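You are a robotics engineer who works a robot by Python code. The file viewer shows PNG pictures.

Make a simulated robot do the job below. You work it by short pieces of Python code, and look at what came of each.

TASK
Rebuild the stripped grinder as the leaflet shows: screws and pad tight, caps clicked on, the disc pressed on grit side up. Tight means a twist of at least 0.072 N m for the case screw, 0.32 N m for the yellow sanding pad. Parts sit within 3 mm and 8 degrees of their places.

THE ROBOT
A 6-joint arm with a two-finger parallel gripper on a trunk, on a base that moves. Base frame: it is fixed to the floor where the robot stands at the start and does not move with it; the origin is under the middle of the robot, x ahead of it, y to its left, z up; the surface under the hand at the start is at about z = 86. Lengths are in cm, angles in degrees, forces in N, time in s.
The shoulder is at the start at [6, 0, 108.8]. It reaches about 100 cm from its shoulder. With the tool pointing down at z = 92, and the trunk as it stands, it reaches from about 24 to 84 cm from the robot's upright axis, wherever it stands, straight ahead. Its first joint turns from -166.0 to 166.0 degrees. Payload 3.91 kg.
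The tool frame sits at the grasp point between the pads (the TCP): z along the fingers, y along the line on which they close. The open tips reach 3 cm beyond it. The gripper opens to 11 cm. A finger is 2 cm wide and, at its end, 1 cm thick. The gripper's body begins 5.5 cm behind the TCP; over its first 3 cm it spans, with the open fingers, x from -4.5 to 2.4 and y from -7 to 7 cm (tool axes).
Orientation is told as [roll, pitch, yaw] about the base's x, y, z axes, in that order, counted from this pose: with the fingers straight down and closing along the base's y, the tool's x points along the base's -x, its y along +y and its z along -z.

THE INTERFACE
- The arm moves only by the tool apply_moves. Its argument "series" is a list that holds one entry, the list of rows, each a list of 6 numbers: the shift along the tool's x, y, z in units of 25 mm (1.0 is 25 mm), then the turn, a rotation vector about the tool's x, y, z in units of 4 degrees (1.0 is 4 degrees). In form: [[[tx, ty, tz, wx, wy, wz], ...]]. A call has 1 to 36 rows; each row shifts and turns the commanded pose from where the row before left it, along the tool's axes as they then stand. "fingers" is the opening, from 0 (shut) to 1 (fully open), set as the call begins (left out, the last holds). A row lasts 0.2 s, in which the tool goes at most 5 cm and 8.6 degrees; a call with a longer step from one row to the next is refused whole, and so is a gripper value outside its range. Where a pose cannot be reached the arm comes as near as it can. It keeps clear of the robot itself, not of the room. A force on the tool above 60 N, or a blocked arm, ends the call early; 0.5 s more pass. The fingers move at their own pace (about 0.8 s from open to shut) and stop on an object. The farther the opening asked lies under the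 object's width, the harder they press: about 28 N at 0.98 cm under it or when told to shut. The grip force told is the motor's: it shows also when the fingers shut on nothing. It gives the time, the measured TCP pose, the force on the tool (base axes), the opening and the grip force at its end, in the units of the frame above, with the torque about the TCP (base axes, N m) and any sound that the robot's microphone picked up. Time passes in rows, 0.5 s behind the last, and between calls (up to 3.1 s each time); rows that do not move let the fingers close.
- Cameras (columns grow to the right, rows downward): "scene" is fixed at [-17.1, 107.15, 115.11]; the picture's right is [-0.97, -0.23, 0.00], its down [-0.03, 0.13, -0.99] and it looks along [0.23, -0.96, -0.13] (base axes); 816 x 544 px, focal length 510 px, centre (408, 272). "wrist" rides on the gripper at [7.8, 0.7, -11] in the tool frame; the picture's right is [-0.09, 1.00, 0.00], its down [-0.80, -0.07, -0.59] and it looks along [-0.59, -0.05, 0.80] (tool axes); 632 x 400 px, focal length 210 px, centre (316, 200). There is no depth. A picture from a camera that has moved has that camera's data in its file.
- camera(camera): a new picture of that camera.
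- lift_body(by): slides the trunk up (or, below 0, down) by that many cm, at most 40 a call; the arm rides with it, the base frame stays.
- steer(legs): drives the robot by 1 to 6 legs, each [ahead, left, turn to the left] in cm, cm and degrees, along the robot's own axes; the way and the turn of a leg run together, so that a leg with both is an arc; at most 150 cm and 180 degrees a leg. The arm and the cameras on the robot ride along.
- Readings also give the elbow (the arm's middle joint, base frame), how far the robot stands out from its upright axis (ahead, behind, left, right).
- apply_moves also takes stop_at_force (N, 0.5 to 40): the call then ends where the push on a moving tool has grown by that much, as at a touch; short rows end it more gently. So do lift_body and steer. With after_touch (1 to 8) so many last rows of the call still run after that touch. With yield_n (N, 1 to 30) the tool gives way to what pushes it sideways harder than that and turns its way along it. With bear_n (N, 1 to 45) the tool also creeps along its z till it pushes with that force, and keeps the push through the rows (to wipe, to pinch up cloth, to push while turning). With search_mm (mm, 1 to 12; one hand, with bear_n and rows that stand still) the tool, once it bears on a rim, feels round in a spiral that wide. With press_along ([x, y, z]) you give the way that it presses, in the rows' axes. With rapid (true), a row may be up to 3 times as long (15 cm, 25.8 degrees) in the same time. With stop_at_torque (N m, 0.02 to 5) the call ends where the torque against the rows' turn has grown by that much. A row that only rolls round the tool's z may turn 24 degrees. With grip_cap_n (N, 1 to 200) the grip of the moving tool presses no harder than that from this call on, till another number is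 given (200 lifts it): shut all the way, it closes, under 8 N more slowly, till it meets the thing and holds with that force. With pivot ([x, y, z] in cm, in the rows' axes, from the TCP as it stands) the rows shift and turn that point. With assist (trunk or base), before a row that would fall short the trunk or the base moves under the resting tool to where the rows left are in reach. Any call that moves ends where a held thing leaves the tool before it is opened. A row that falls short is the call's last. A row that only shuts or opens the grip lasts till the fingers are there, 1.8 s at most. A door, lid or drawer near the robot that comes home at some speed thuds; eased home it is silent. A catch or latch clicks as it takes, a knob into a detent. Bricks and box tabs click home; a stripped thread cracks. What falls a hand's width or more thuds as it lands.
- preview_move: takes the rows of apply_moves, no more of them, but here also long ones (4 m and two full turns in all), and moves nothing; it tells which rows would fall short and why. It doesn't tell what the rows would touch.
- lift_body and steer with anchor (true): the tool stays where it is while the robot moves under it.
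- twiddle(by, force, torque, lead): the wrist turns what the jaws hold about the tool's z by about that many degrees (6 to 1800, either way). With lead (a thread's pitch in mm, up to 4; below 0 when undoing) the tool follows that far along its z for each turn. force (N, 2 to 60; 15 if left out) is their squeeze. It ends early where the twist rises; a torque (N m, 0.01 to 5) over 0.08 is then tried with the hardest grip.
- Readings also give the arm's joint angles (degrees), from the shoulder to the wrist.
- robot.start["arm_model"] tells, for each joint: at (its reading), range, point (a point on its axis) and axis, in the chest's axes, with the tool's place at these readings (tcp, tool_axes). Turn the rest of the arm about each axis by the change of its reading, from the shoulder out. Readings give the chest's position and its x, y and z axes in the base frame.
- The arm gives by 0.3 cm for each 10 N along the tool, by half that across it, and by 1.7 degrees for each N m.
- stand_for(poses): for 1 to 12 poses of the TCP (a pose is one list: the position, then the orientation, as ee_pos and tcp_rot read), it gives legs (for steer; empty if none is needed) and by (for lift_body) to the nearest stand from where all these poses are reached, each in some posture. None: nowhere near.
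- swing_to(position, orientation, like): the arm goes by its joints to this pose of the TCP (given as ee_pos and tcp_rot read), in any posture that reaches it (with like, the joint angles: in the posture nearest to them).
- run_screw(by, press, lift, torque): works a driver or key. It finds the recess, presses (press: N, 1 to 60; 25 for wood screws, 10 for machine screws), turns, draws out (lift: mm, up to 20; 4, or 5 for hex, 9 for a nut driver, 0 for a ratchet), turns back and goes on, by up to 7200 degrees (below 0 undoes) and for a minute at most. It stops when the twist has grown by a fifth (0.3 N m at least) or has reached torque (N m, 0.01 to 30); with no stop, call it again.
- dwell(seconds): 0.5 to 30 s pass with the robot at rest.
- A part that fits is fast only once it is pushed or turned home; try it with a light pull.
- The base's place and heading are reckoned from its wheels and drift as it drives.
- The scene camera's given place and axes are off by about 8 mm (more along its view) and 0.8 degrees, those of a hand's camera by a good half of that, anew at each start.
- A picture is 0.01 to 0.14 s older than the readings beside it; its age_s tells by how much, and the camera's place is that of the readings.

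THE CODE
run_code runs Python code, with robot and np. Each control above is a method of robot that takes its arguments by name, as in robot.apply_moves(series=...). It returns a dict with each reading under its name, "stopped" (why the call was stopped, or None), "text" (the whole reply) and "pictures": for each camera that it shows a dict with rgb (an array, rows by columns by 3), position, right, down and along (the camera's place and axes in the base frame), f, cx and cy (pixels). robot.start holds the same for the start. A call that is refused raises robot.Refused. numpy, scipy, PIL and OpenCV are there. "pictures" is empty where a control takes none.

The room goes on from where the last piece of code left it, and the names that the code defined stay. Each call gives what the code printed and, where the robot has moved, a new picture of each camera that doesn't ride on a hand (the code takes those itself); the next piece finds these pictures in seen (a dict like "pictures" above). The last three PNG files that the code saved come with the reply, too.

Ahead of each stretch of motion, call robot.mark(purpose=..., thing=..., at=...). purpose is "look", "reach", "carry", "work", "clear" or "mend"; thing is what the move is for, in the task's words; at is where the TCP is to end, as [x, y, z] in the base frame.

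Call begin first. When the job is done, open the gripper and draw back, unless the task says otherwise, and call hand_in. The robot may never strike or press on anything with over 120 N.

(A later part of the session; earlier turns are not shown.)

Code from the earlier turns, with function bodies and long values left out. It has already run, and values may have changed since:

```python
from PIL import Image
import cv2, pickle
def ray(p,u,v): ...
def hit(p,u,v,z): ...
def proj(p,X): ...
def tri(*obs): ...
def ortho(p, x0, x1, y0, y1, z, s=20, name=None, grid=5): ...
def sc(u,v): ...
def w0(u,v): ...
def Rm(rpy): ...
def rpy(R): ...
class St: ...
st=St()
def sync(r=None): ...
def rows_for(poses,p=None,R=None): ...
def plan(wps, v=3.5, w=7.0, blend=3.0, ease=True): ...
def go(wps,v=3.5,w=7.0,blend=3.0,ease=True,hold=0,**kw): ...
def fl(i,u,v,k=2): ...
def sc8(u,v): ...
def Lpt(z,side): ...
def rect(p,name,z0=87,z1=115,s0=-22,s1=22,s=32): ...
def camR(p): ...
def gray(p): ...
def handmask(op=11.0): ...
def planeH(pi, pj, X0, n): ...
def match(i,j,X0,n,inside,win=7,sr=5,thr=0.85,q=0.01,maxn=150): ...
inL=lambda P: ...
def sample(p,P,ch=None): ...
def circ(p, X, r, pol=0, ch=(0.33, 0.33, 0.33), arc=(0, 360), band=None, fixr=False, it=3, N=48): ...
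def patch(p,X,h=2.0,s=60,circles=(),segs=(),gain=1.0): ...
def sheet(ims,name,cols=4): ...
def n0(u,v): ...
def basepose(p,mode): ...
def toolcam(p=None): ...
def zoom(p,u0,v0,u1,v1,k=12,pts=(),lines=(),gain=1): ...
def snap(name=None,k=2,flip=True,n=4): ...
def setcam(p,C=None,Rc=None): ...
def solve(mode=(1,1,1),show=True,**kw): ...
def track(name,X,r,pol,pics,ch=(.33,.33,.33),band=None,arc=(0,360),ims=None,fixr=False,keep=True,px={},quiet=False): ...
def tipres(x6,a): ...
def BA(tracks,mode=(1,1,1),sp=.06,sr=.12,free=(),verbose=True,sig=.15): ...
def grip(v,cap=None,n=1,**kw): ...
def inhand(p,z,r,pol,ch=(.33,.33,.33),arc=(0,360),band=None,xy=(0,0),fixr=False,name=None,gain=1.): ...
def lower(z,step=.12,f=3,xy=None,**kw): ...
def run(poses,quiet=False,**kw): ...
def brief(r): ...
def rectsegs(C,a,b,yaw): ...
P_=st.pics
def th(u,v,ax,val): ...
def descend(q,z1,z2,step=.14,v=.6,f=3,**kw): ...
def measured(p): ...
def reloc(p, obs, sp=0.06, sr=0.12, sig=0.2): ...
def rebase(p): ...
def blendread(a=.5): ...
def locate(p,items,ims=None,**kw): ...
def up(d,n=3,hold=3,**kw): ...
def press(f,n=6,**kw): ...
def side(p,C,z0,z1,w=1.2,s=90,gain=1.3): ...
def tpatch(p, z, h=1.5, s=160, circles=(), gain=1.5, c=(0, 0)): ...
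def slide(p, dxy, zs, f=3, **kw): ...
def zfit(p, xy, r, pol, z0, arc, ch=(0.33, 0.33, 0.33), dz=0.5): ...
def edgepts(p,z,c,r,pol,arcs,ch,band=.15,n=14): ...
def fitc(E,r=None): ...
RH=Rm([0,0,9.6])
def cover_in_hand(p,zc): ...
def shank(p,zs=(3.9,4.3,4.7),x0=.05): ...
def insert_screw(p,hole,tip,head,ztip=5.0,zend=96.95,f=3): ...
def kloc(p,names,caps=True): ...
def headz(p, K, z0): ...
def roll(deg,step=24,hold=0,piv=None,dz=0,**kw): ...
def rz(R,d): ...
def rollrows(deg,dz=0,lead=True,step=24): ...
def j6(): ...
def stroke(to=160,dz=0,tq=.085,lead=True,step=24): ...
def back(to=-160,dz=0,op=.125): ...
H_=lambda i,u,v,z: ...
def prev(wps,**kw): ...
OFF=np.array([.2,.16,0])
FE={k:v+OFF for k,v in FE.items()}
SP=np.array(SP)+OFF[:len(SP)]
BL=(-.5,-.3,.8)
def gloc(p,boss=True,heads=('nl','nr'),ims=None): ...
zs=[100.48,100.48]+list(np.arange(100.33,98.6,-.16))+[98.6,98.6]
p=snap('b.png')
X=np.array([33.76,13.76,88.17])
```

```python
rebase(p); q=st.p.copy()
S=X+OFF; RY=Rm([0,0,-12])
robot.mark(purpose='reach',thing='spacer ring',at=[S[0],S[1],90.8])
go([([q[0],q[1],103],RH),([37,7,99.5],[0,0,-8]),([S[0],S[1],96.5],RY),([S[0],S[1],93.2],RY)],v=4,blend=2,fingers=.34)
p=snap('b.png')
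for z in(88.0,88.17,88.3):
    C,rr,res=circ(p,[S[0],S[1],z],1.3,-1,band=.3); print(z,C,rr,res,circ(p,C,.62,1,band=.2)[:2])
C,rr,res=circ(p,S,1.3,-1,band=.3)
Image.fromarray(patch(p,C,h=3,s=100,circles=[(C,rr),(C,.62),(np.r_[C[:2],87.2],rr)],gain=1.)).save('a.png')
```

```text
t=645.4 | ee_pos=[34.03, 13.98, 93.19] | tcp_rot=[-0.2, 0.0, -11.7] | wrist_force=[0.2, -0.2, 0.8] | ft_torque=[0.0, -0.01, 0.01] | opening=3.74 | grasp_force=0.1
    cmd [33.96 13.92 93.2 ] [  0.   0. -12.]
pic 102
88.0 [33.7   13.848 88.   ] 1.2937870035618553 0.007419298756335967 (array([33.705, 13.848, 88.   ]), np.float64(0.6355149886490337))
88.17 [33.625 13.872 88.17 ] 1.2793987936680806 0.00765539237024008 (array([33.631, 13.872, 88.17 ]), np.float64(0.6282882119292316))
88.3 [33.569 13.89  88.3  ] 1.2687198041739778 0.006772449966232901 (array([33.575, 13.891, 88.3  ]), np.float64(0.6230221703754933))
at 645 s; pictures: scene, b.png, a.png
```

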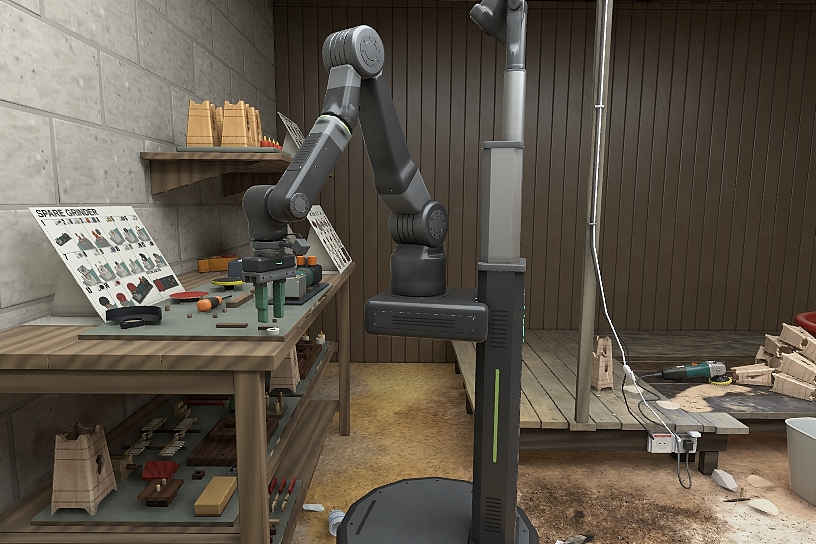

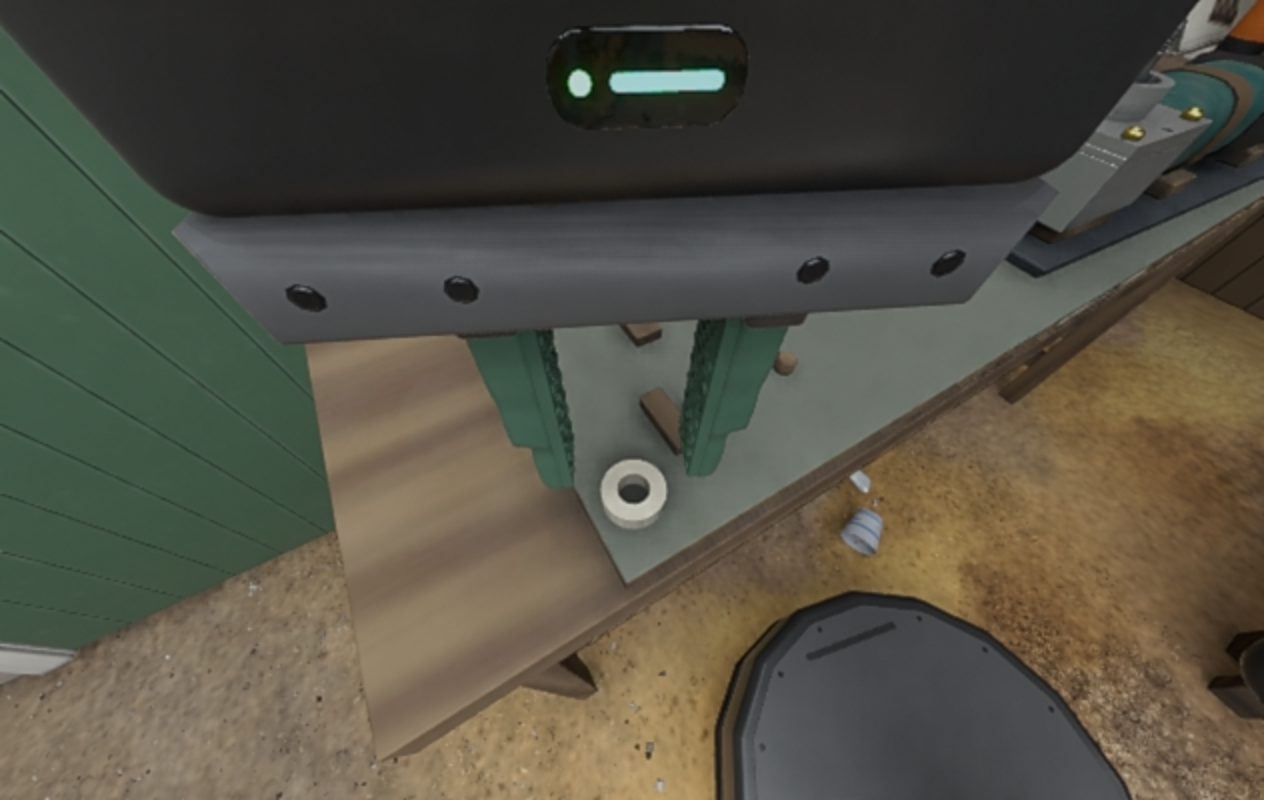

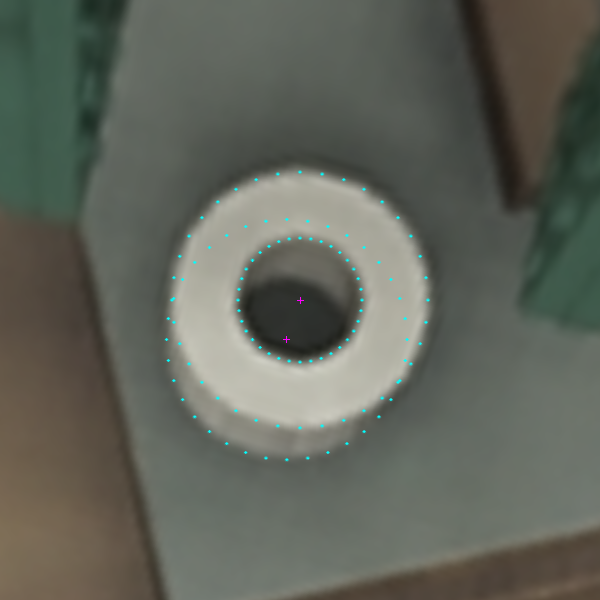

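```python
o=p['tR'].T@(C-p['tp']); print(o)
r=slide(p,o[:2],[92.4,91.6,91.0,90.8,90.8],f=4)
r=grip(0)
robot.mark(purpose='carry',thing='spacer ring',at=[SP[0],SP[1],98.6])
q=st.p.copy()
go([([q[0],q[1],96.5],RY),([42.5,-9,104.5],[0,0,4]),([SP[0],SP[1],104.5],RH),([SP[0],SP[1],102.2],RH)],v=4,blend=3)
p=snap('b.png')
gloc(p)
for z in(2.5,2.7,2.6): b=inhand(p,z,1.28,-1,band=.2); bi=inhand(p,z,.63,1,band=.15)
s=p['tR'].T@(np.r_[SP[:2],96.75]-p['tp']); print('spindle',s)
sheet([patch(p,FE['bossT'],h=2.4,s=100,circles=[(FE['bossT'],1.9),(FE['bossT'],1.335),(np.r_[SP[:2],93.86],1.9),(np.r_[SP[:2],96.75],.6)],gain=1.4),tpatch(p,2.6,h=2.0,s=120,circles=[(b,1.28),(b,.63),(b+[0,0,1],1.28),(b+[0,0,1],.63)],gain=1.2)],'a.png',cols=2)
```

```text
[ 0.329 -0.154  5.007]
t=646.9 | ee_pos=[33.6, 13.9, 90.65] | tcp_rot=[-0.2, 0.0, -11.7] | wrist_force=[0.4, -0.1, -0.2] | ft_torque=[-0.02, 0.02, -0.01] | opening=3.74 | grasp_force=0.0
    cmd [33.626 13.883 90.8  ] [ -0.118  -0.018 -11.812]
t=648.1 | ee_pos=[33.68, 13.92, 90.71] | tcp_rot=[-0.2, 0.0, -11.7] | wrist_force=[0.7, -0.2, -0.6] | ft_torque=[-0.01, 0.01, -0.03] | opening=2.42 | grasp_force=28.2
    mean force: [-0.25, 0.08, -0.23]
t=651.5 | ee_pos=[45.82, -18.59, 102.07] | tcp_rot=[0.0, -0.3, 9.4] | wrist_force=[-0.3, 0.1, -0.8] | ft_torque=[0.01, 0.01, 0.02] | opening=2.42 | grasp_force=28.2
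    cmd [ 45.938 -18.481 102.2  ] [0.  0.  9.6]
pic 103
  bossI [-0.046 -0.018  0.   ] 1.335 0.01
  capF [-0.052  0.025  0.   ] 1.24 0.01
  capN [-0.042  0.011  0.   ] 1.249 0.01
reloc [ 45.864 -18.547 102.096] [-0.001 -0.282  9.462] shift [ 0.05   0.027  0.04  -0.02  -0.028  0.024] res [ 0.3  0.2 -0.2  0.2  0.1  0.1]
in hand [0.122 0.038 2.499] r 1.262 res 0.007
in hand [0.118 0.033 2.499] r 0.632 res 0.01
in hand [0.01 0.03 2.7 ] r 1.283 res 0.007
in hand [0.007 0.023 2.7  ] r 0.643 res 0.01
in hand [0.065 0.035 2.6  ] r 1.272 res 0.007
in hand [0.063 0.028 2.6  ] r 0.638 res 0.01
spindle [-0.057  0.052  5.346]
at 652 s; pictures: scene, b.png, a.png
```

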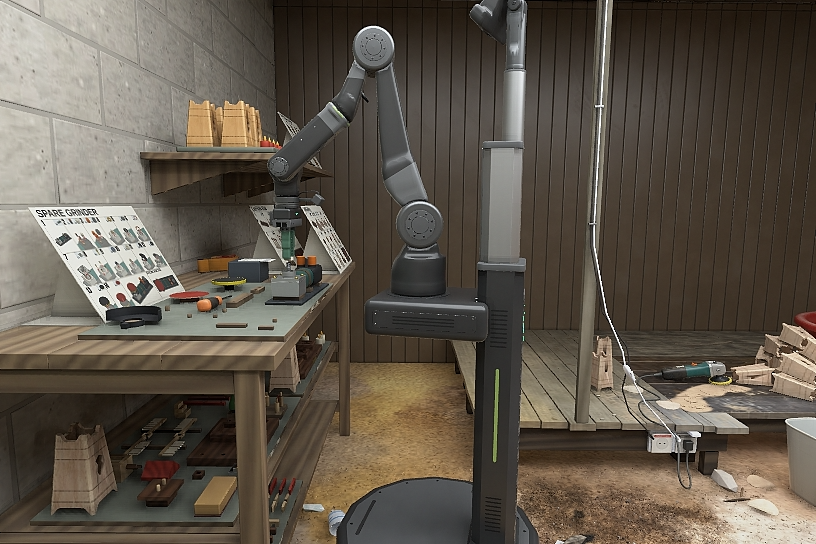

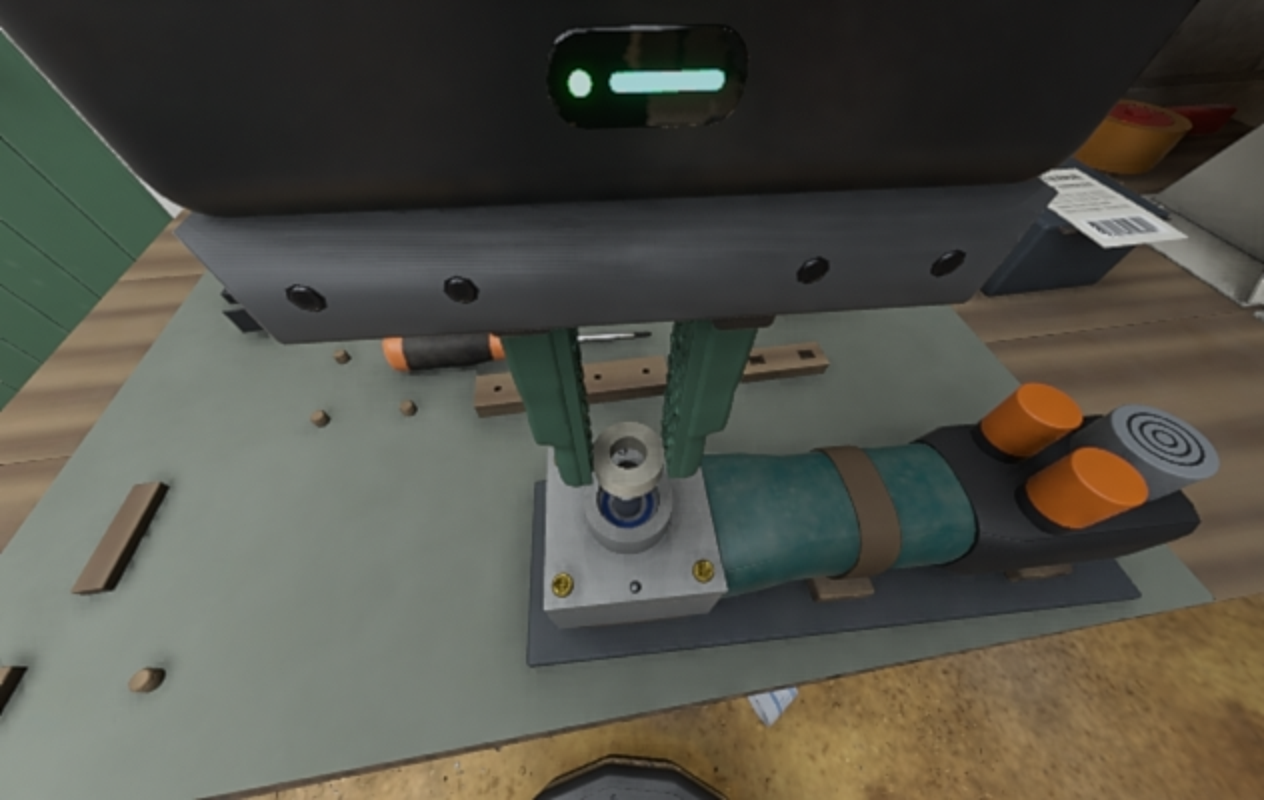

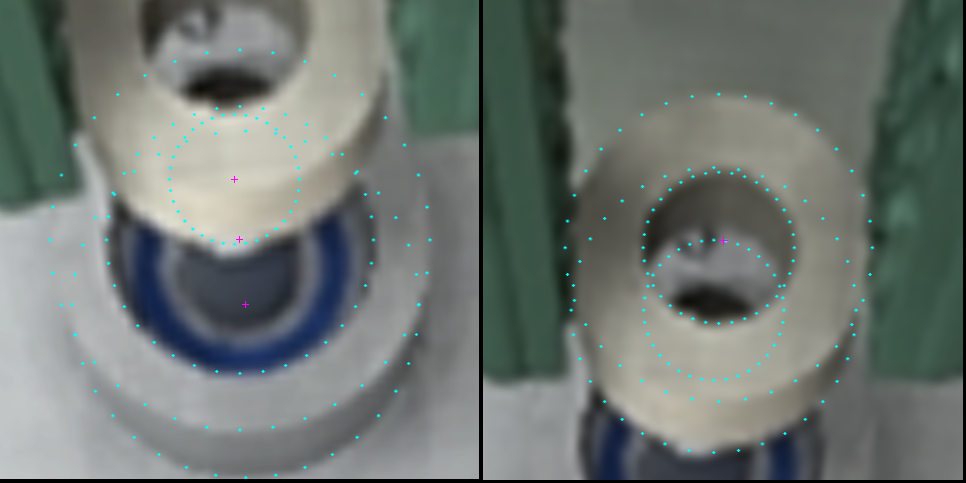

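```python
r=slide(p,(-.11,.05),[101.9,101.6,101.35,101.1,100.85,100.6,100.45,100.45],f=3)
p=snap()
locate(p,[(n,1.24,-1,dict(ch=(.3,1,0))) for n in('capF','capN')]+[('bossT',1.9,-1,dict(arc=(150,230),fixr=True,band=.12))])
b=inhand(p,2.58,1.28,-1,band=.2)
s=p['tR'].T@(np.r_[SP[:2],97.86]-p['tp']); print('map',s)
s2=inhand(p,s[2],.5,-1,band=.1,xy=s[:2])
sheet([tpatch(p,2.58,h=1.5,s=200,circles=[(b,1.28),(b,.635)],gain=1.6),tpatch(p,s[2],h=1.5,s=200,circles=[(s,.5)],gain=2.2)],'a.png',cols=2)
```

```text
t=653.3 | ee_pos=[45.85, -18.44, 100.5] | tcp_rot=[0.0, -0.3, 9.4] | wrist_force=[-0.3, -0.5, -0.2] | ft_torque=[-0.01, 0.01, 0.02] | opening=2.42 | grasp_force=28.6
    cmd [ 45.964 -18.479 100.45 ] [-0.001 -0.282  9.462]
pic 104
  capF [-0.004 -0.069  0.   ] 1.256 0.013
  capN [-0.012 -0.063  0.   ] 1.257 0.01
  bossT [-0.016 -0.053  0.   ] 1.9 0.005
reloc [ 45.896 -18.448 100.431] [ 0.046 -0.328  9.403] shift [ 0.033  0.047 -0.001  0.024 -0.004  0.03 ] res [ 0.1 -0.  -0.   0.1  0.2  0.1]
in hand [0.079 0.032 2.58 ] r 1.271 res 0.004
map [-0.02  -0.041  2.571]
in hand [0.054 0.026 2.571] r 0.509 res 0.01
at 653 s; pictures: scene, a.png
```

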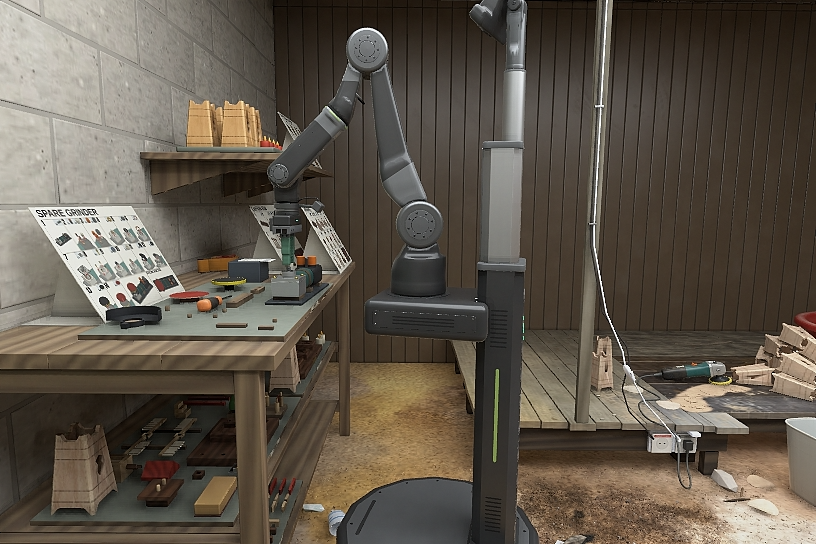

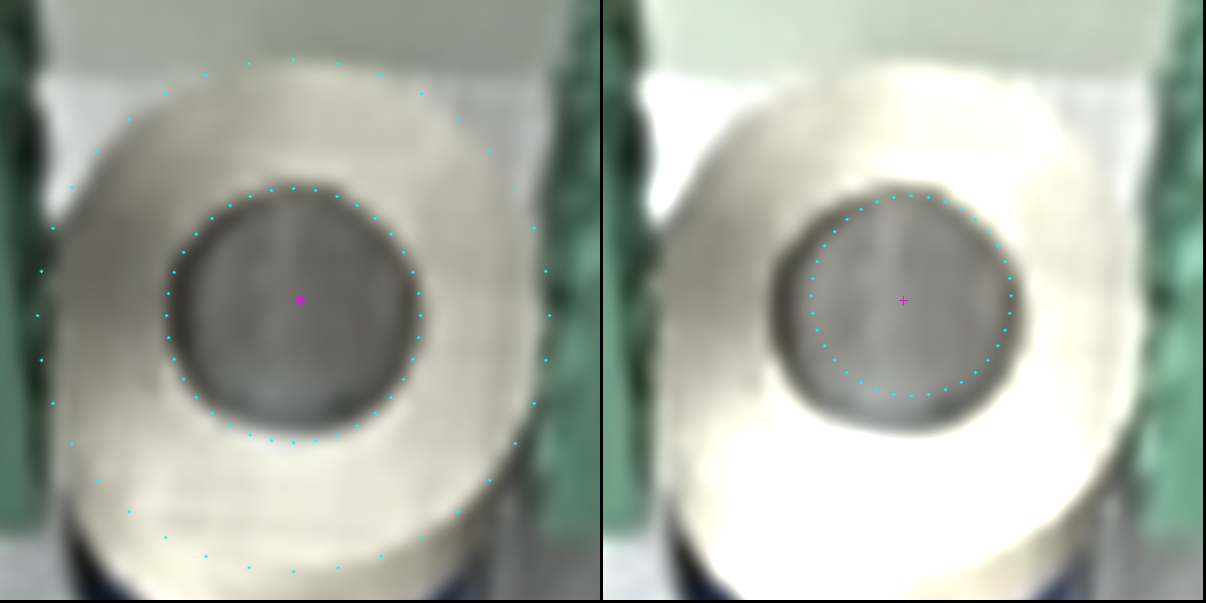

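```python
zs=[100.43]+list(np.arange(100.3,98.5,-.16))+[98.5,98.5]
r=slide(p,(-.04,-.025),zs,f=4)
p=snap('a.png')
```

```text
t=654.6 | ee_pos=[45.87, -18.53, 100.3] | tcp_rot=[0.0, -0.3, 9.4] | wrist_force=[0.6, -0.3, 1.0] | ft_torque=[-0.01, -0.01, -0.01] | opening=2.42 | grasp_force=27.8
    stopped in row 4: the force on the tool changed by as much as was asked; the commanded pose now lies on the row's line, as far along as the tool got
    cmd [ 45.94  -18.466 100.3  ] [ 0.046 -0.328  9.403]
pic 105
at 655 s; pictures: scene, a.png
```

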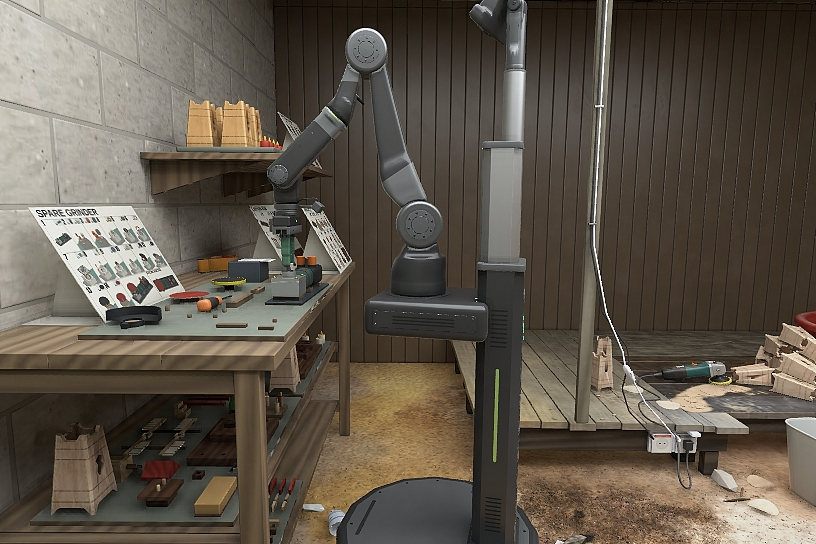

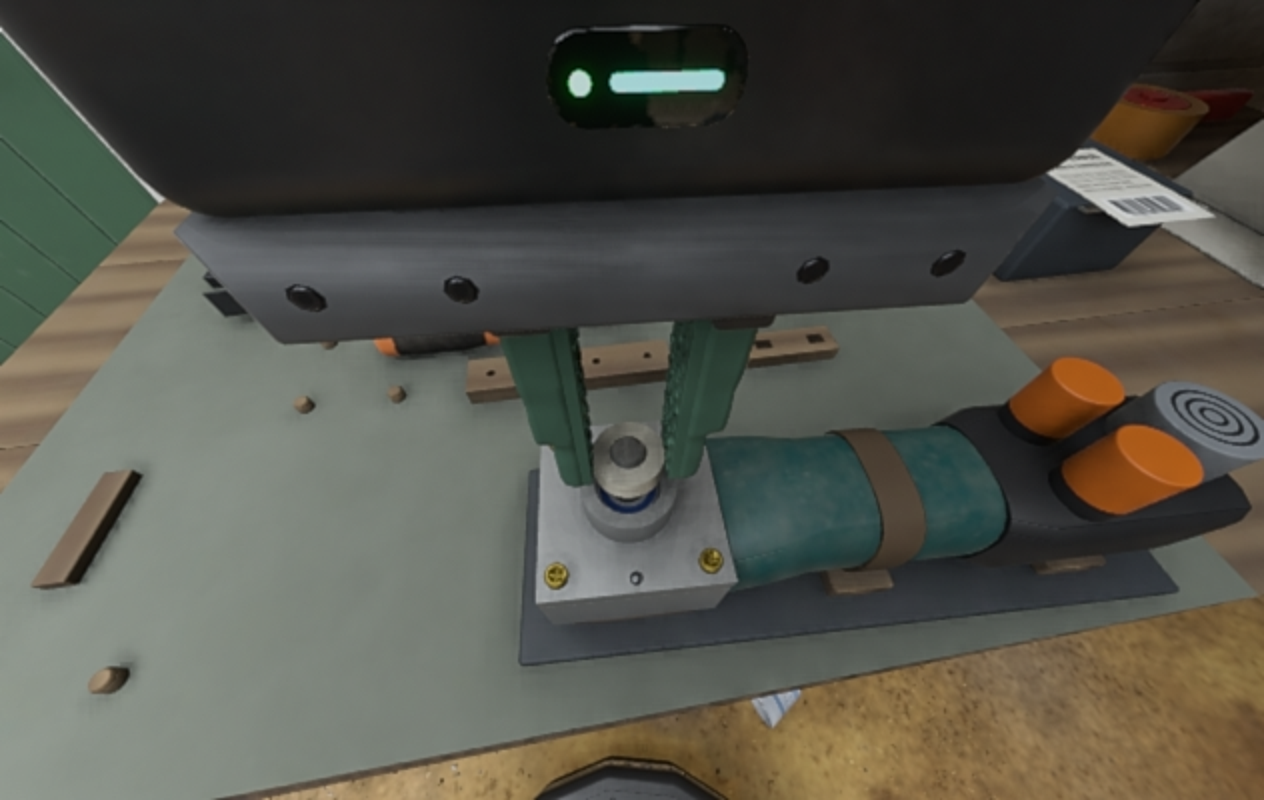

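```python
def capsloc(p): return locate(p,[(n,1.24,-1,dict(ch=(.3,1,0))) for n in('capF','capN')]+[('bossT',1.9,-1,dict(arc=(150,230),fixr=True,band=.12))])
capsloc(p)
b=inhand(p,2.58,1.28,-1,band=.2)
s=p['tR'].T@(np.r_[SP[:2],97.86]-p['tp']); print('map',s)
s2=inhand(p,s[2],.5,-1,band=.1,xy=s[:2])
q=P_[100]; capsloc(q); bb=inhand(q,2.6,1.12,-1,ch=BL,band=.2,arc=(60,300)); print('bearing on shaft, world',q['tp']+q['tR']@bb-SP)
print('spacer world',p['tp']+p['tR']@(b+[0,0,1])-SP)
sheet([tpatch(p,2.58,h=1.5,s=200,circles=[(b,1.28),(b,.635)],gain=1.4),tpatch(p,s[2],h=1.5,s=200,circles=[(s,.5)],gain=1.6)],'a.png',cols=2)
```

```text
capF [-0.101  0.047  0.   ] 1.244 0.012
  capN [-0.093  0.044  0.   ] 1.25 0.013
  bossT [-0.085 -0.011  0.   ] 1.9 0.008
reloc [ 45.966 -18.508 100.277] [ 0.017 -0.307  9.446] shift [ 0.066  0.018  0.042 -0.016 -0.024  0.015] res [-0.1  0.1  0.1  0.1  0.2  0.4]
in hand [0.075 0.037 2.58 ] r 1.273 res 0.004
map [0.037 0.031 2.417]
in hand [0.142 0.045 2.416] r 0.521 res 0.009
  capF [-0.118 -0.007  0.   ] 1.252 0.013
  capN [-0.105 -0.009  0.   ] 1.253 0.011
  bossT [-0.072 -0.1    0.   ] 1.9 0.006
reloc [ 45.925 -18.508  98.591] [0.039 0.104 9.441] shift [ 0.055  0.11   0.05  -0.03  -0.018  0.051] res [-0.2  0.2  0.1  0.2  0.7  0.1]
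in hand [-0.003  0.01   2.6  ] r 1.107 res 0.005
bearing on shaft, world [-0.017 -0.015 -1.868]
spacer world [-0.032  0.001 -1.163]
at 655 s; pictures: a.png
```

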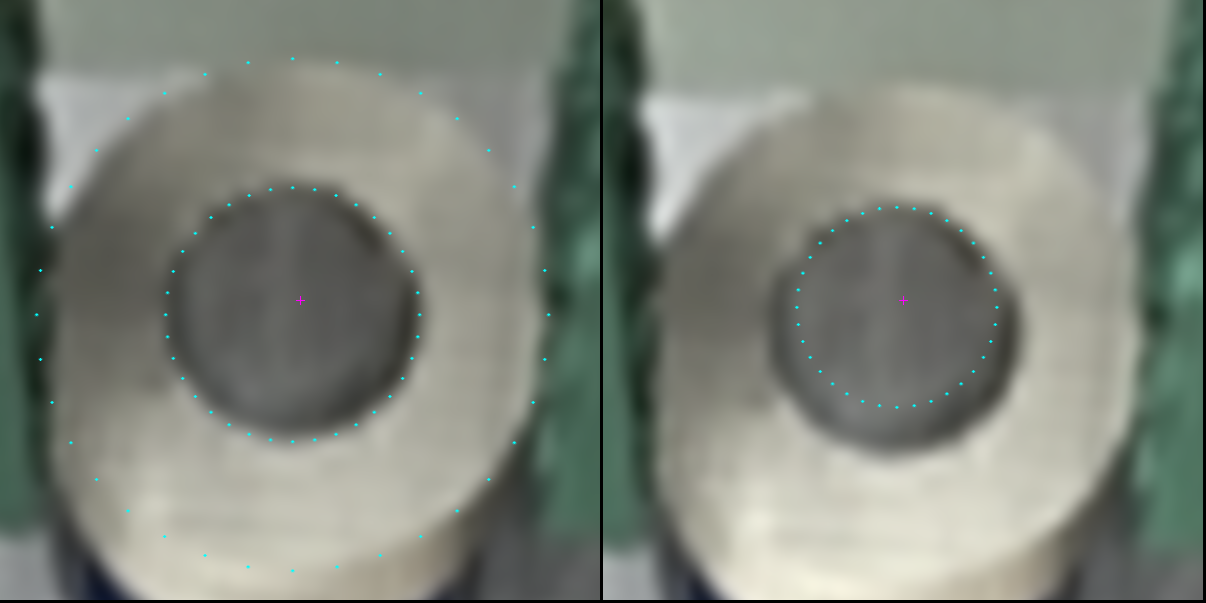

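```python
def wiggle(p,c=(0,0),r=.06,dz=.18,n=8,a0=0):
    rebase(p); q=st.p+st.R@np.array([c[0],c[1],0]); R=st.R.copy(); ps=[(q+[0,0,.02],R),(q-[0,0,dz],R)]
    for k in range(n+1):
        a=a0+2*np.pi*k/n; ps.append((q+R@np.array([r*np.cos(a),r*np.sin(a),0])-[0,0,dz+.01*k],R))
    ps+=[(q-[0,0,dz+.1],R)]*3
    return run(ps)
r=wiggle(p,(.015,.025),r=.055)
p=snap(); capsloc(p)
b=inhand(p,2.58,1.28,-1,band=.2)
```

```text
t=657.6 | ee_pos=[45.95, -18.44, 99.92] | tcp_rot=[0.1, -0.2, 9.4] | wrist_force=[-1.4, -1.0, -0.8] | ft_torque=[-0.02, 0.03, 0.0] | opening=2.42 | grasp_force=27.6
    mean force: [-1.01, 0.33, 0.04]
    cmd [ 45.947 -18.486  99.997] [ 0.017 -0.307  9.446]
pic 106
  capF [-0.059 -0.027  0.   ] 1.246 0.012
  capN [-0.067 -0.023  0.   ] 1.249 0.013
  bossT [-0.055 -0.06   0.   ] 1.9 0.005
reloc [ 45.983 -18.47  100.   ] [ 0.051 -0.246  9.413] shift [ 0.044  0.055  0.02   0.002 -0.012  0.031] res [-0.1 -0.1  0.1  0.3  0.4  0.2]
in hand [0.036 0.096 2.58 ] r 1.339 res 0.006
at 658 s; pictures: scene
```

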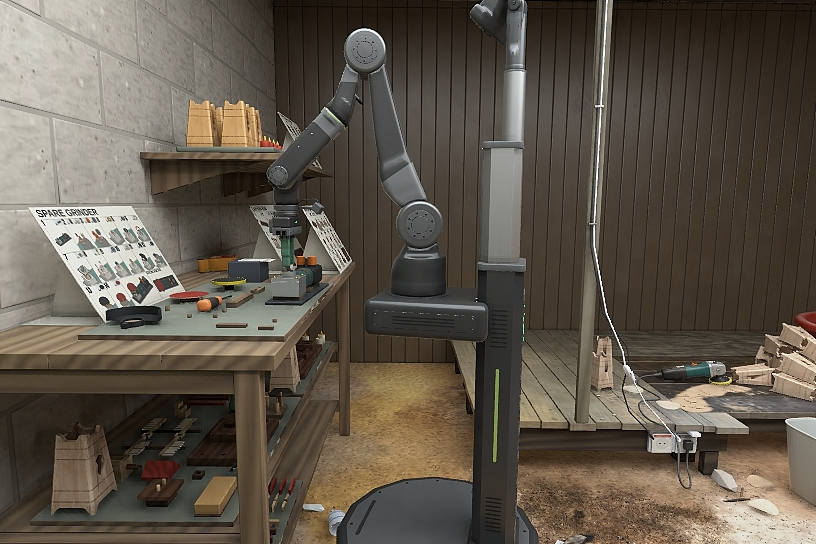

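```python
q=st.p.copy()
r=run([(np.array([q[0],q[1],z]),st.R) for z in list(np.arange(99.85,98.45,-.17))+[98.45,98.45]],stop_at_force=4)
if st.last['ee_pos'][2]<98.8:
    robot.mark(purpose='clear',thing='spacer ring',at=[SP[0],SP[1],98.5])
    r=grip(.31,n=2)
p=snap('b.png'); capsloc(p)
for z in(95.7,95.9,96.1):
    C,rr,res=circ(p,np.r_[SP[:2],z],1.28,-1,band=.2,arc=(100,280)); print(z,C[:2]-SP[:2],rr,res)
Z=np.r_[SP[:2],95.9]
Image.fromarray(patch(p,Z,h=2.4,s=130,circles=[(FE['bossT'],1.9),(Z,1.28),(Z,.635)],gain=1.2)).save('a.png')
```

```text
t=660.2 | ee_pos=[45.89, -18.46, 98.58] | tcp_rot=[0.0, -0.2, 9.4] | wrist_force=[-1.6, -1.2, 1.7] | ft_torque=[-0.01, 0.05, -0.01] | opening=2.42 | grasp_force=28.1
    stopped in row 11: the force on the tool changed by as much as was asked; the commanded pose now lies on the row's line, as far along as the tool got
    cmd [ 45.947 -18.486  98.58 ] [ 0.017 -0.307  9.446]
t=661.9 | ee_pos=[45.86, -18.45, 98.58] | tcp_rot=[0.0, -0.2, 9.4] | wrist_force=[0.1, 0.2, 2.2] | ft_torque=[0.0, 0.0, 0.0] | opening=3.44 | grasp_force=0.1
    mean force: [-0.36, -0.11, 1.44]
pic 107
  capF [-0.047 -0.049  0.   ] 1.255 0.014
  capN [-0.064 -0.047  0.   ] 1.257 0.011
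  bossT [-0.058 -0.051  0.   ] 1.9 0.005
reloc [ 45.951 -18.449  98.604] [ 0.007 -0.232  9.437] shift [ 0.059  0.045 -0.     0.028 -0.007  0.034] res [-0.1 -0.2  0.3  0.3  0.2  0.3]
95.7 [0.082 0.047] 1.2989794005134296 0.005442374148492776
95.9 [-0.031  0.037] 1.278567464515796 0.005446735966324796
96.1 [-0.144  0.028] 1.2586060871782354 0.005013069168616339
at 662 s; pictures: scene, b.png, a.png
```

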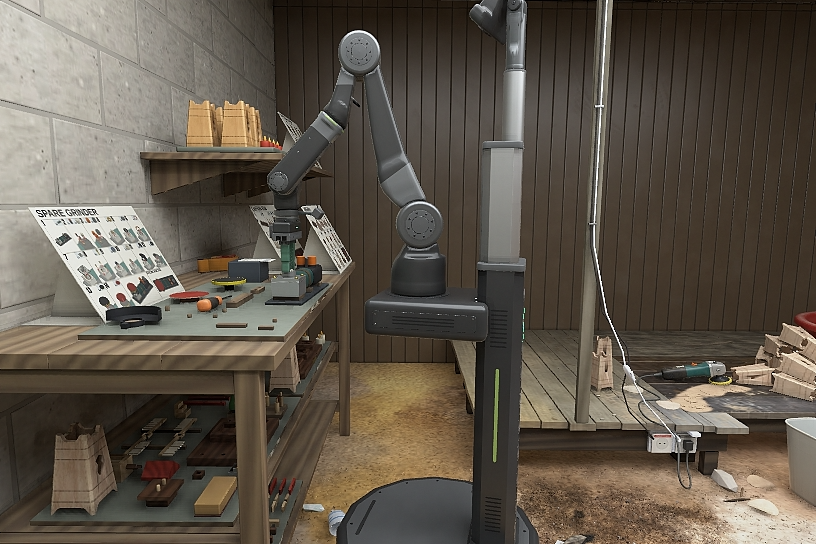

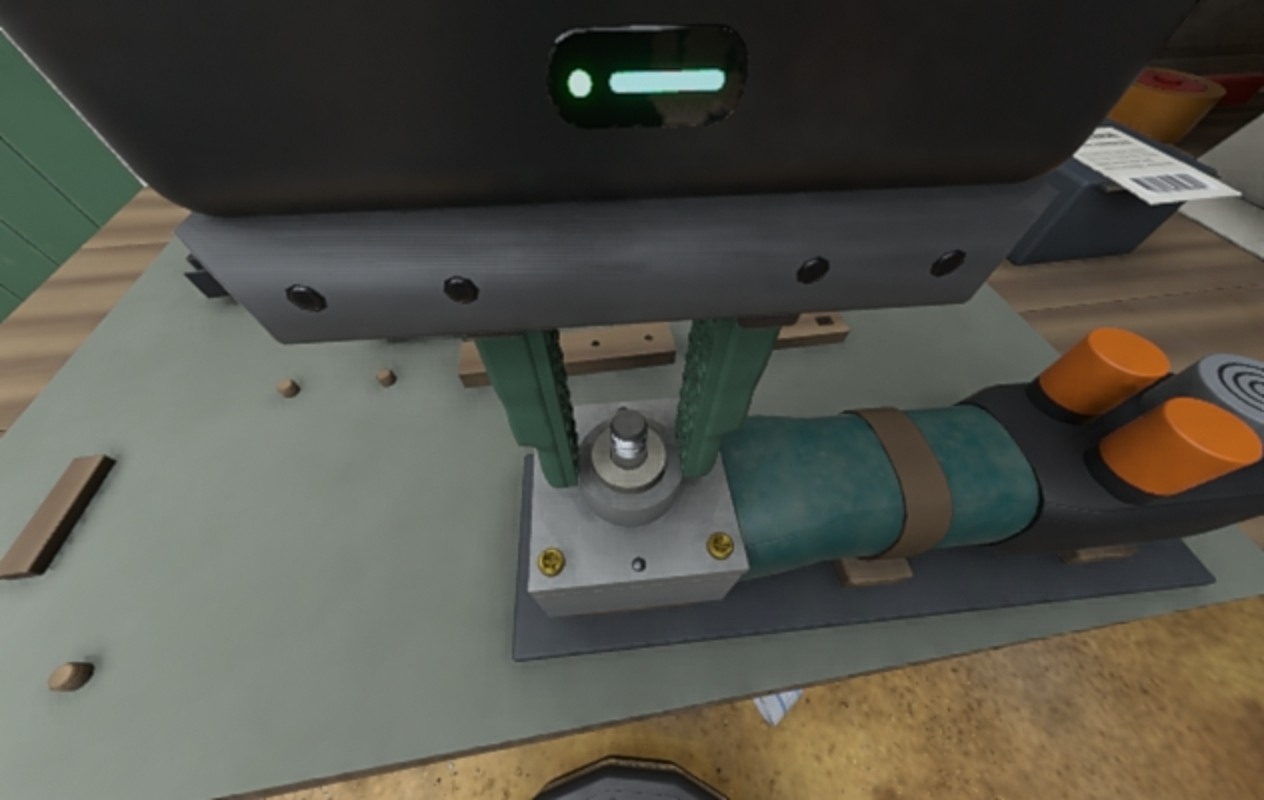

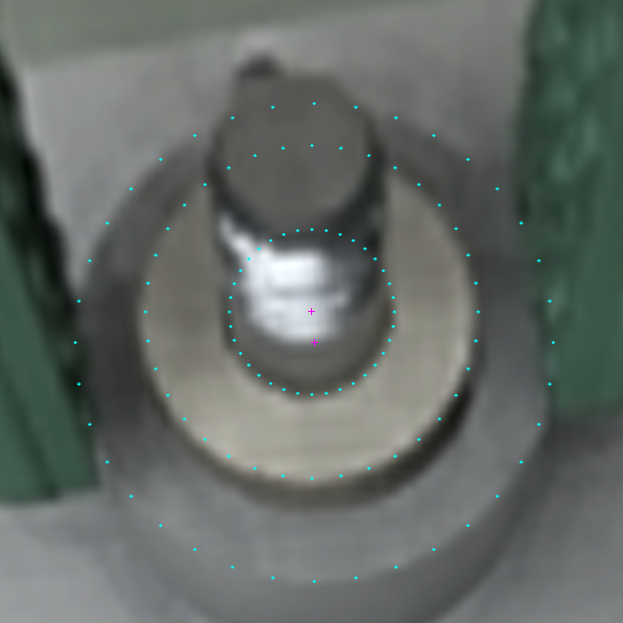

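```python
G=np.array([67,15.5,88.5])
for i,q in enumerate(P_):
    for nm,X in(('guard',G),('leaf',np.array([86,-8,97.]))):
        u,v=proj(q,X)
        if 10<u<622 and 10<v<390 and (X-q['position'])@q['along']>0 and not (80<u<550 and v>225) and np.linalg.norm(X-q['position'])<45: print(nm,i,np.round(q['position'],1),round(u),round(v),round(np.linalg.norm(X-q['position']),1))
sheet([patch(P_[i],G,h=8,s=30,gain=2.2) for i in(0,22,31,32,39,40)],'a.png',cols=3)
```

```text
leaf 2 [ 60.8 -10.  118.4] 294 77 33.1
leaf 4 [ 67.4  -6.9 104.6] 268 142 20.2
guard 22 [ 56.1   4.2 106.3] 421 189 23.7
guard 31 [ 52.1  15.9 104.8] 540 72 22.0
guard 32 [ 52.   15.8 100.4] 621 80 19.1
guard 33 [ 52.   15.8 100.4] 620 81 19.1
guard 64 [ 51.6 -19.5 104.5] 620 246 41.5
leaf 72 [ 43.2 -16.5 107.2] 593 340 44.8
guard 76 [ 50.7 -16.1 104.5] 582 249 38.9
guard 85 [ 50.  -12.6 104.4] 552 252 36.5
at 662 s; pictures: a.png
```

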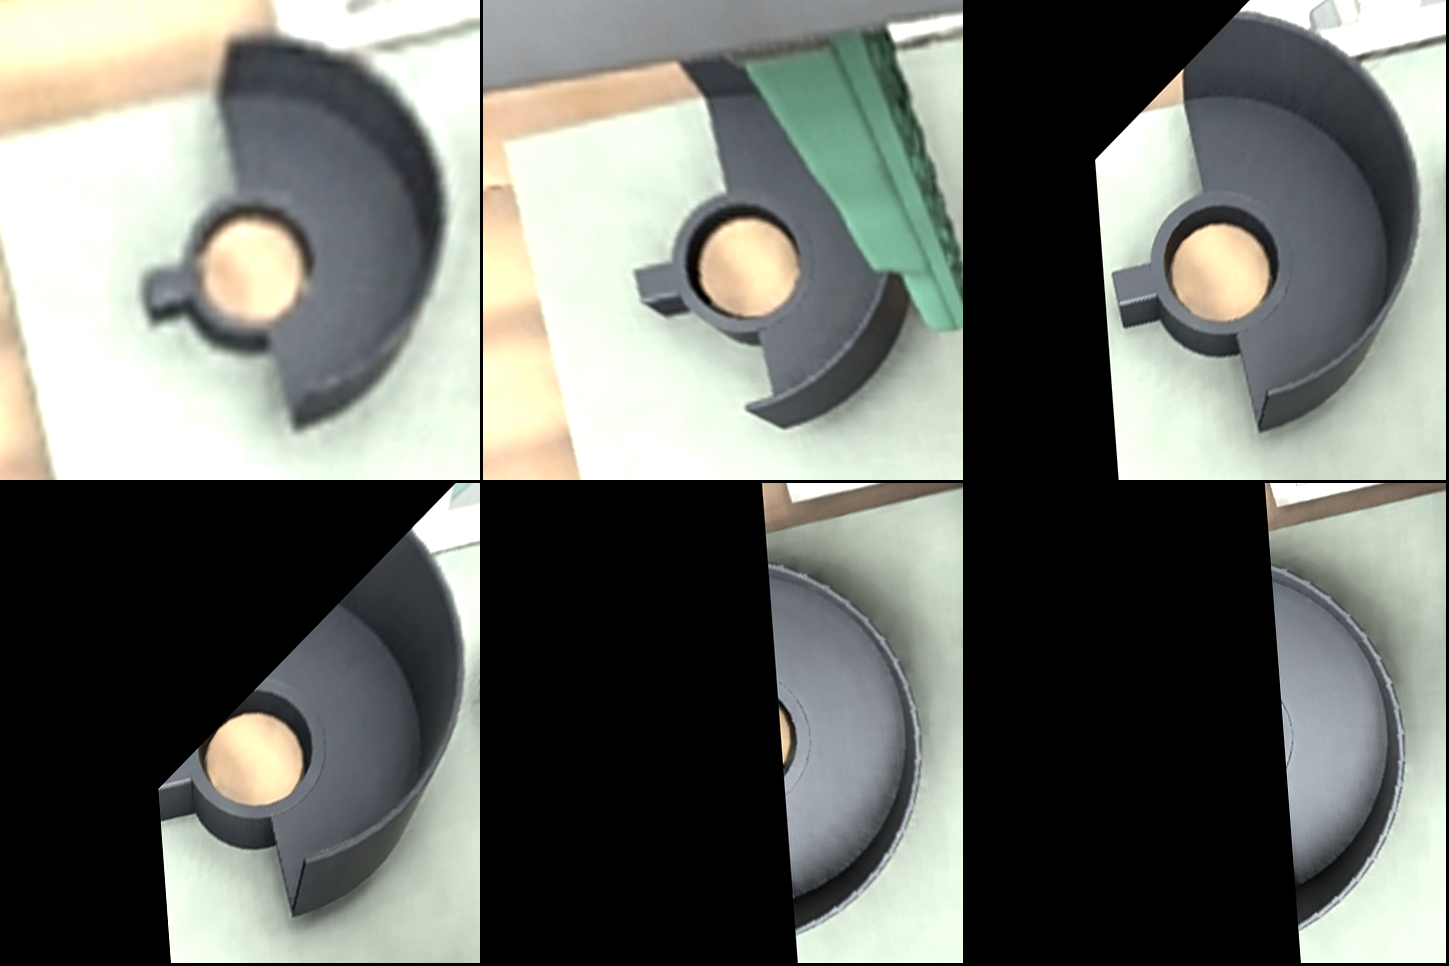

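```python
for i,n in((2,'a.png'),(3,'b.png'),(4,'c.png')):
    im=Image.fromarray(P_[i]['rgb']).resize((632*3,400*3),Image.BICUBIC).rotate(180).crop((0,380,1896,1200)).resize((1422,615),Image.LANCZOS); im.save(n); print(i,P_[i]['position'],P_[i]['rot'])
```

```text
2 [ 60.828  -9.979 118.42 ] [  0.4 -43.8  11.9]
3 [ 73.686  -5.488 115.396] [  0.1 -47.1  12. ]
4 [ 67.36   -6.866 104.629] [  0.2 -47.3  12. ]
at 662 s; pictures: a.png, b.png, c.png
```

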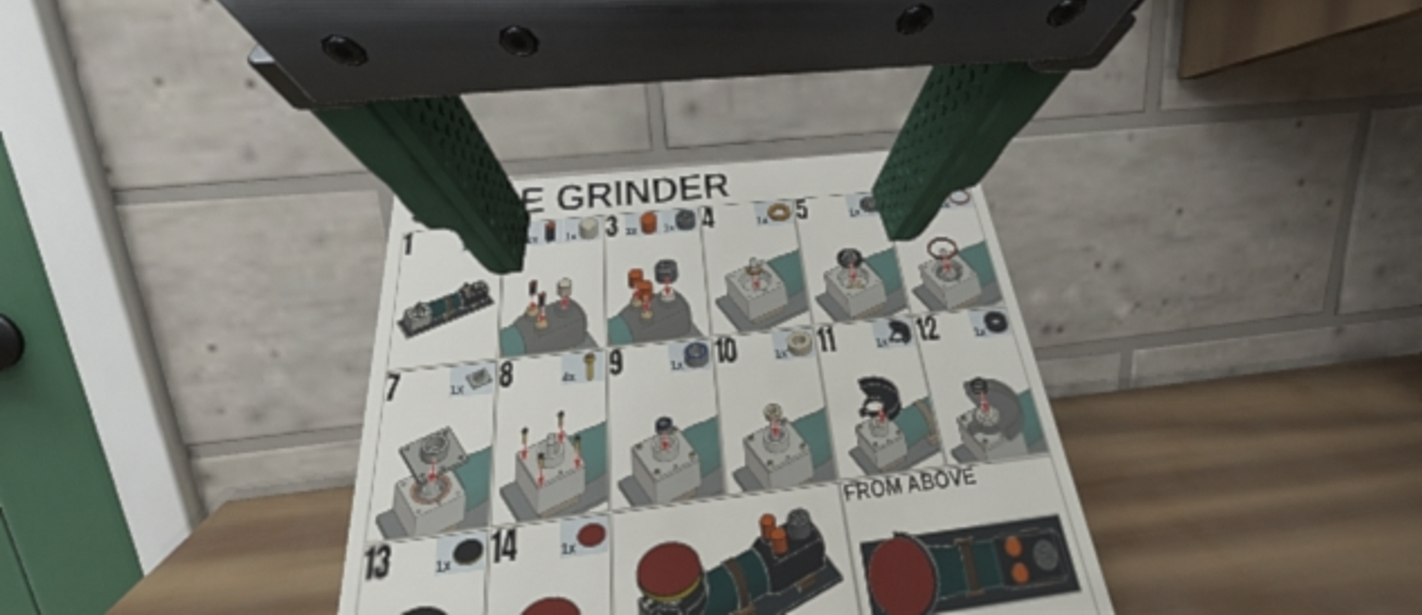

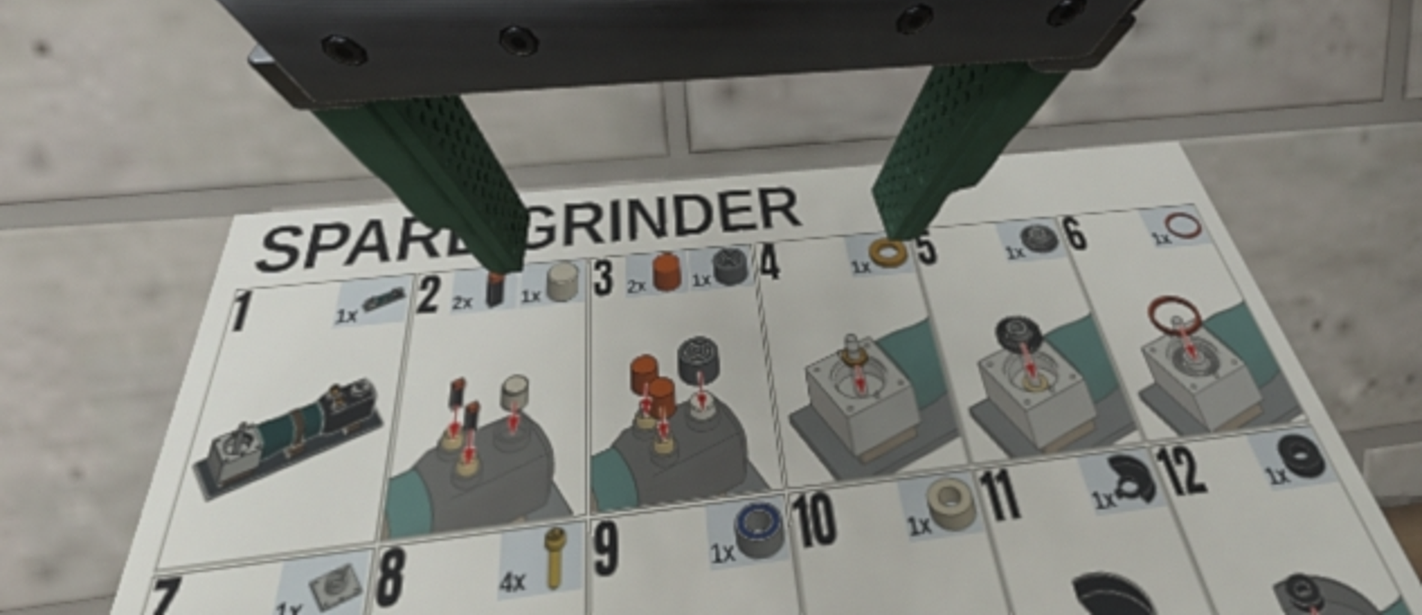

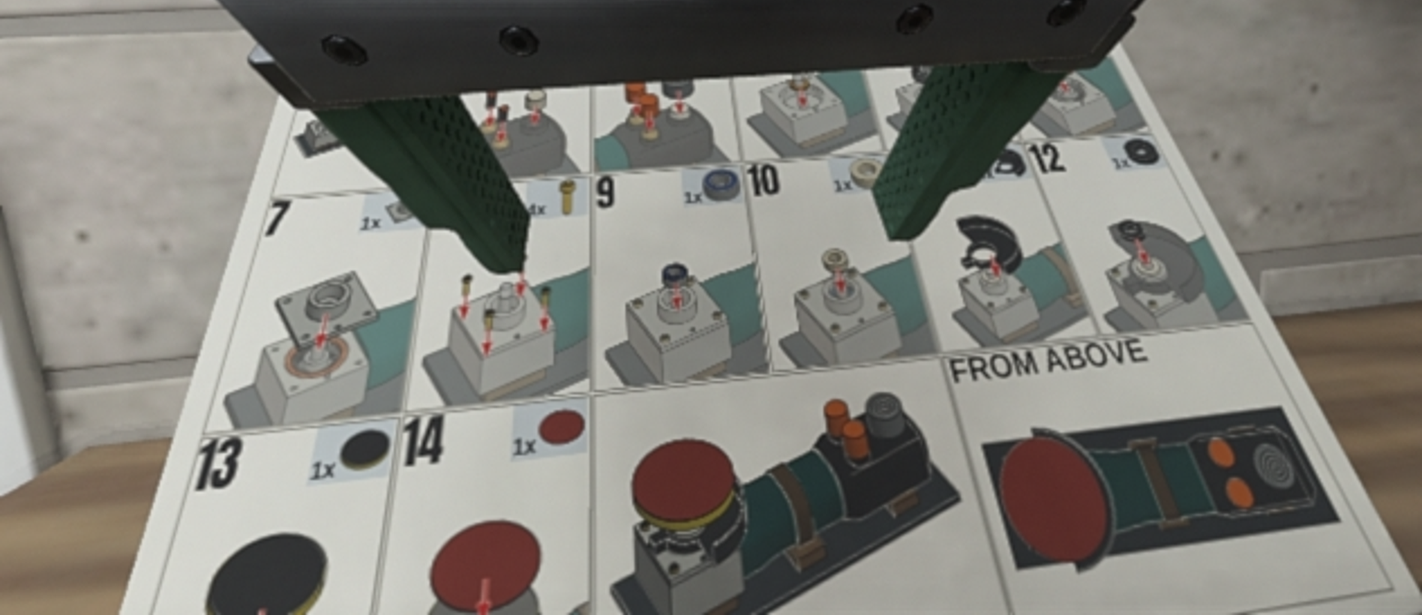

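```python
src=np.float32([[982,443],[1283,407],[1340,521],[1014,570]]); dst=np.float32([[100,100],[100+34*25,100],[100+34*25,100+10*25],[100,100+10*25]])
Hm=cv2.getPerspectiveTransform(src,dst); im=np.array(Image.open('c.png')); Image.fromarray(cv2.warpPerspective(im,Hm,(1050,450),flags=cv2.INTER_CUBIC)).save('b.png')
print(cv2.perspectiveTransform(np.float32([[[1037,431],[1078,572]]]),Hm)/25)
for z in(88.3,88.5,88.7):
    print(z,[ (i,np.round(circ(P_[i],[66.27,15.0,z],1.95,0,band=.15,arc=(-60,80))[0][:2],2)) for i in(0,22,31,32)])
ims=[]
for i in(0,22,31,32,39,40):
    Gc=np.array([66.27,15.0,88.5]); ims.append(patch(P_[i],Gc,h=7.5,s=32,gain=2.2,circles=[(Gc,1.95),(Gc,2.35),(np.r_[Gc[:2],87.2],2.35),(np.r_[Gc[:2],90.5],5.7),(Gc,5.5)]))
sheet(ims,'a.png',cols=3)
```

```text
[[[10.02   3.537]
  [ 9.931 14.808]]]
88.3 [(0, array([66.4, 15. ])), (22, array([66.42, 14.97])), (31, array([66.42, 14.99])), (32, array([66.35, 15.02]))]
88.5 [(0, array([66.25, 15.04])), (22, array([66.3 , 14.85])), (31, array([66.25, 15.  ])), (32, array([66.12, 15.03]))]
88.7 [(0, array([66.09, 15.07])), (22, array([66.44, 15.05])), (31, array([65.83, 14.6 ])), (32, array([66.12, 14.88]))]
at 662 s; pictures: b.png, a.png
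```

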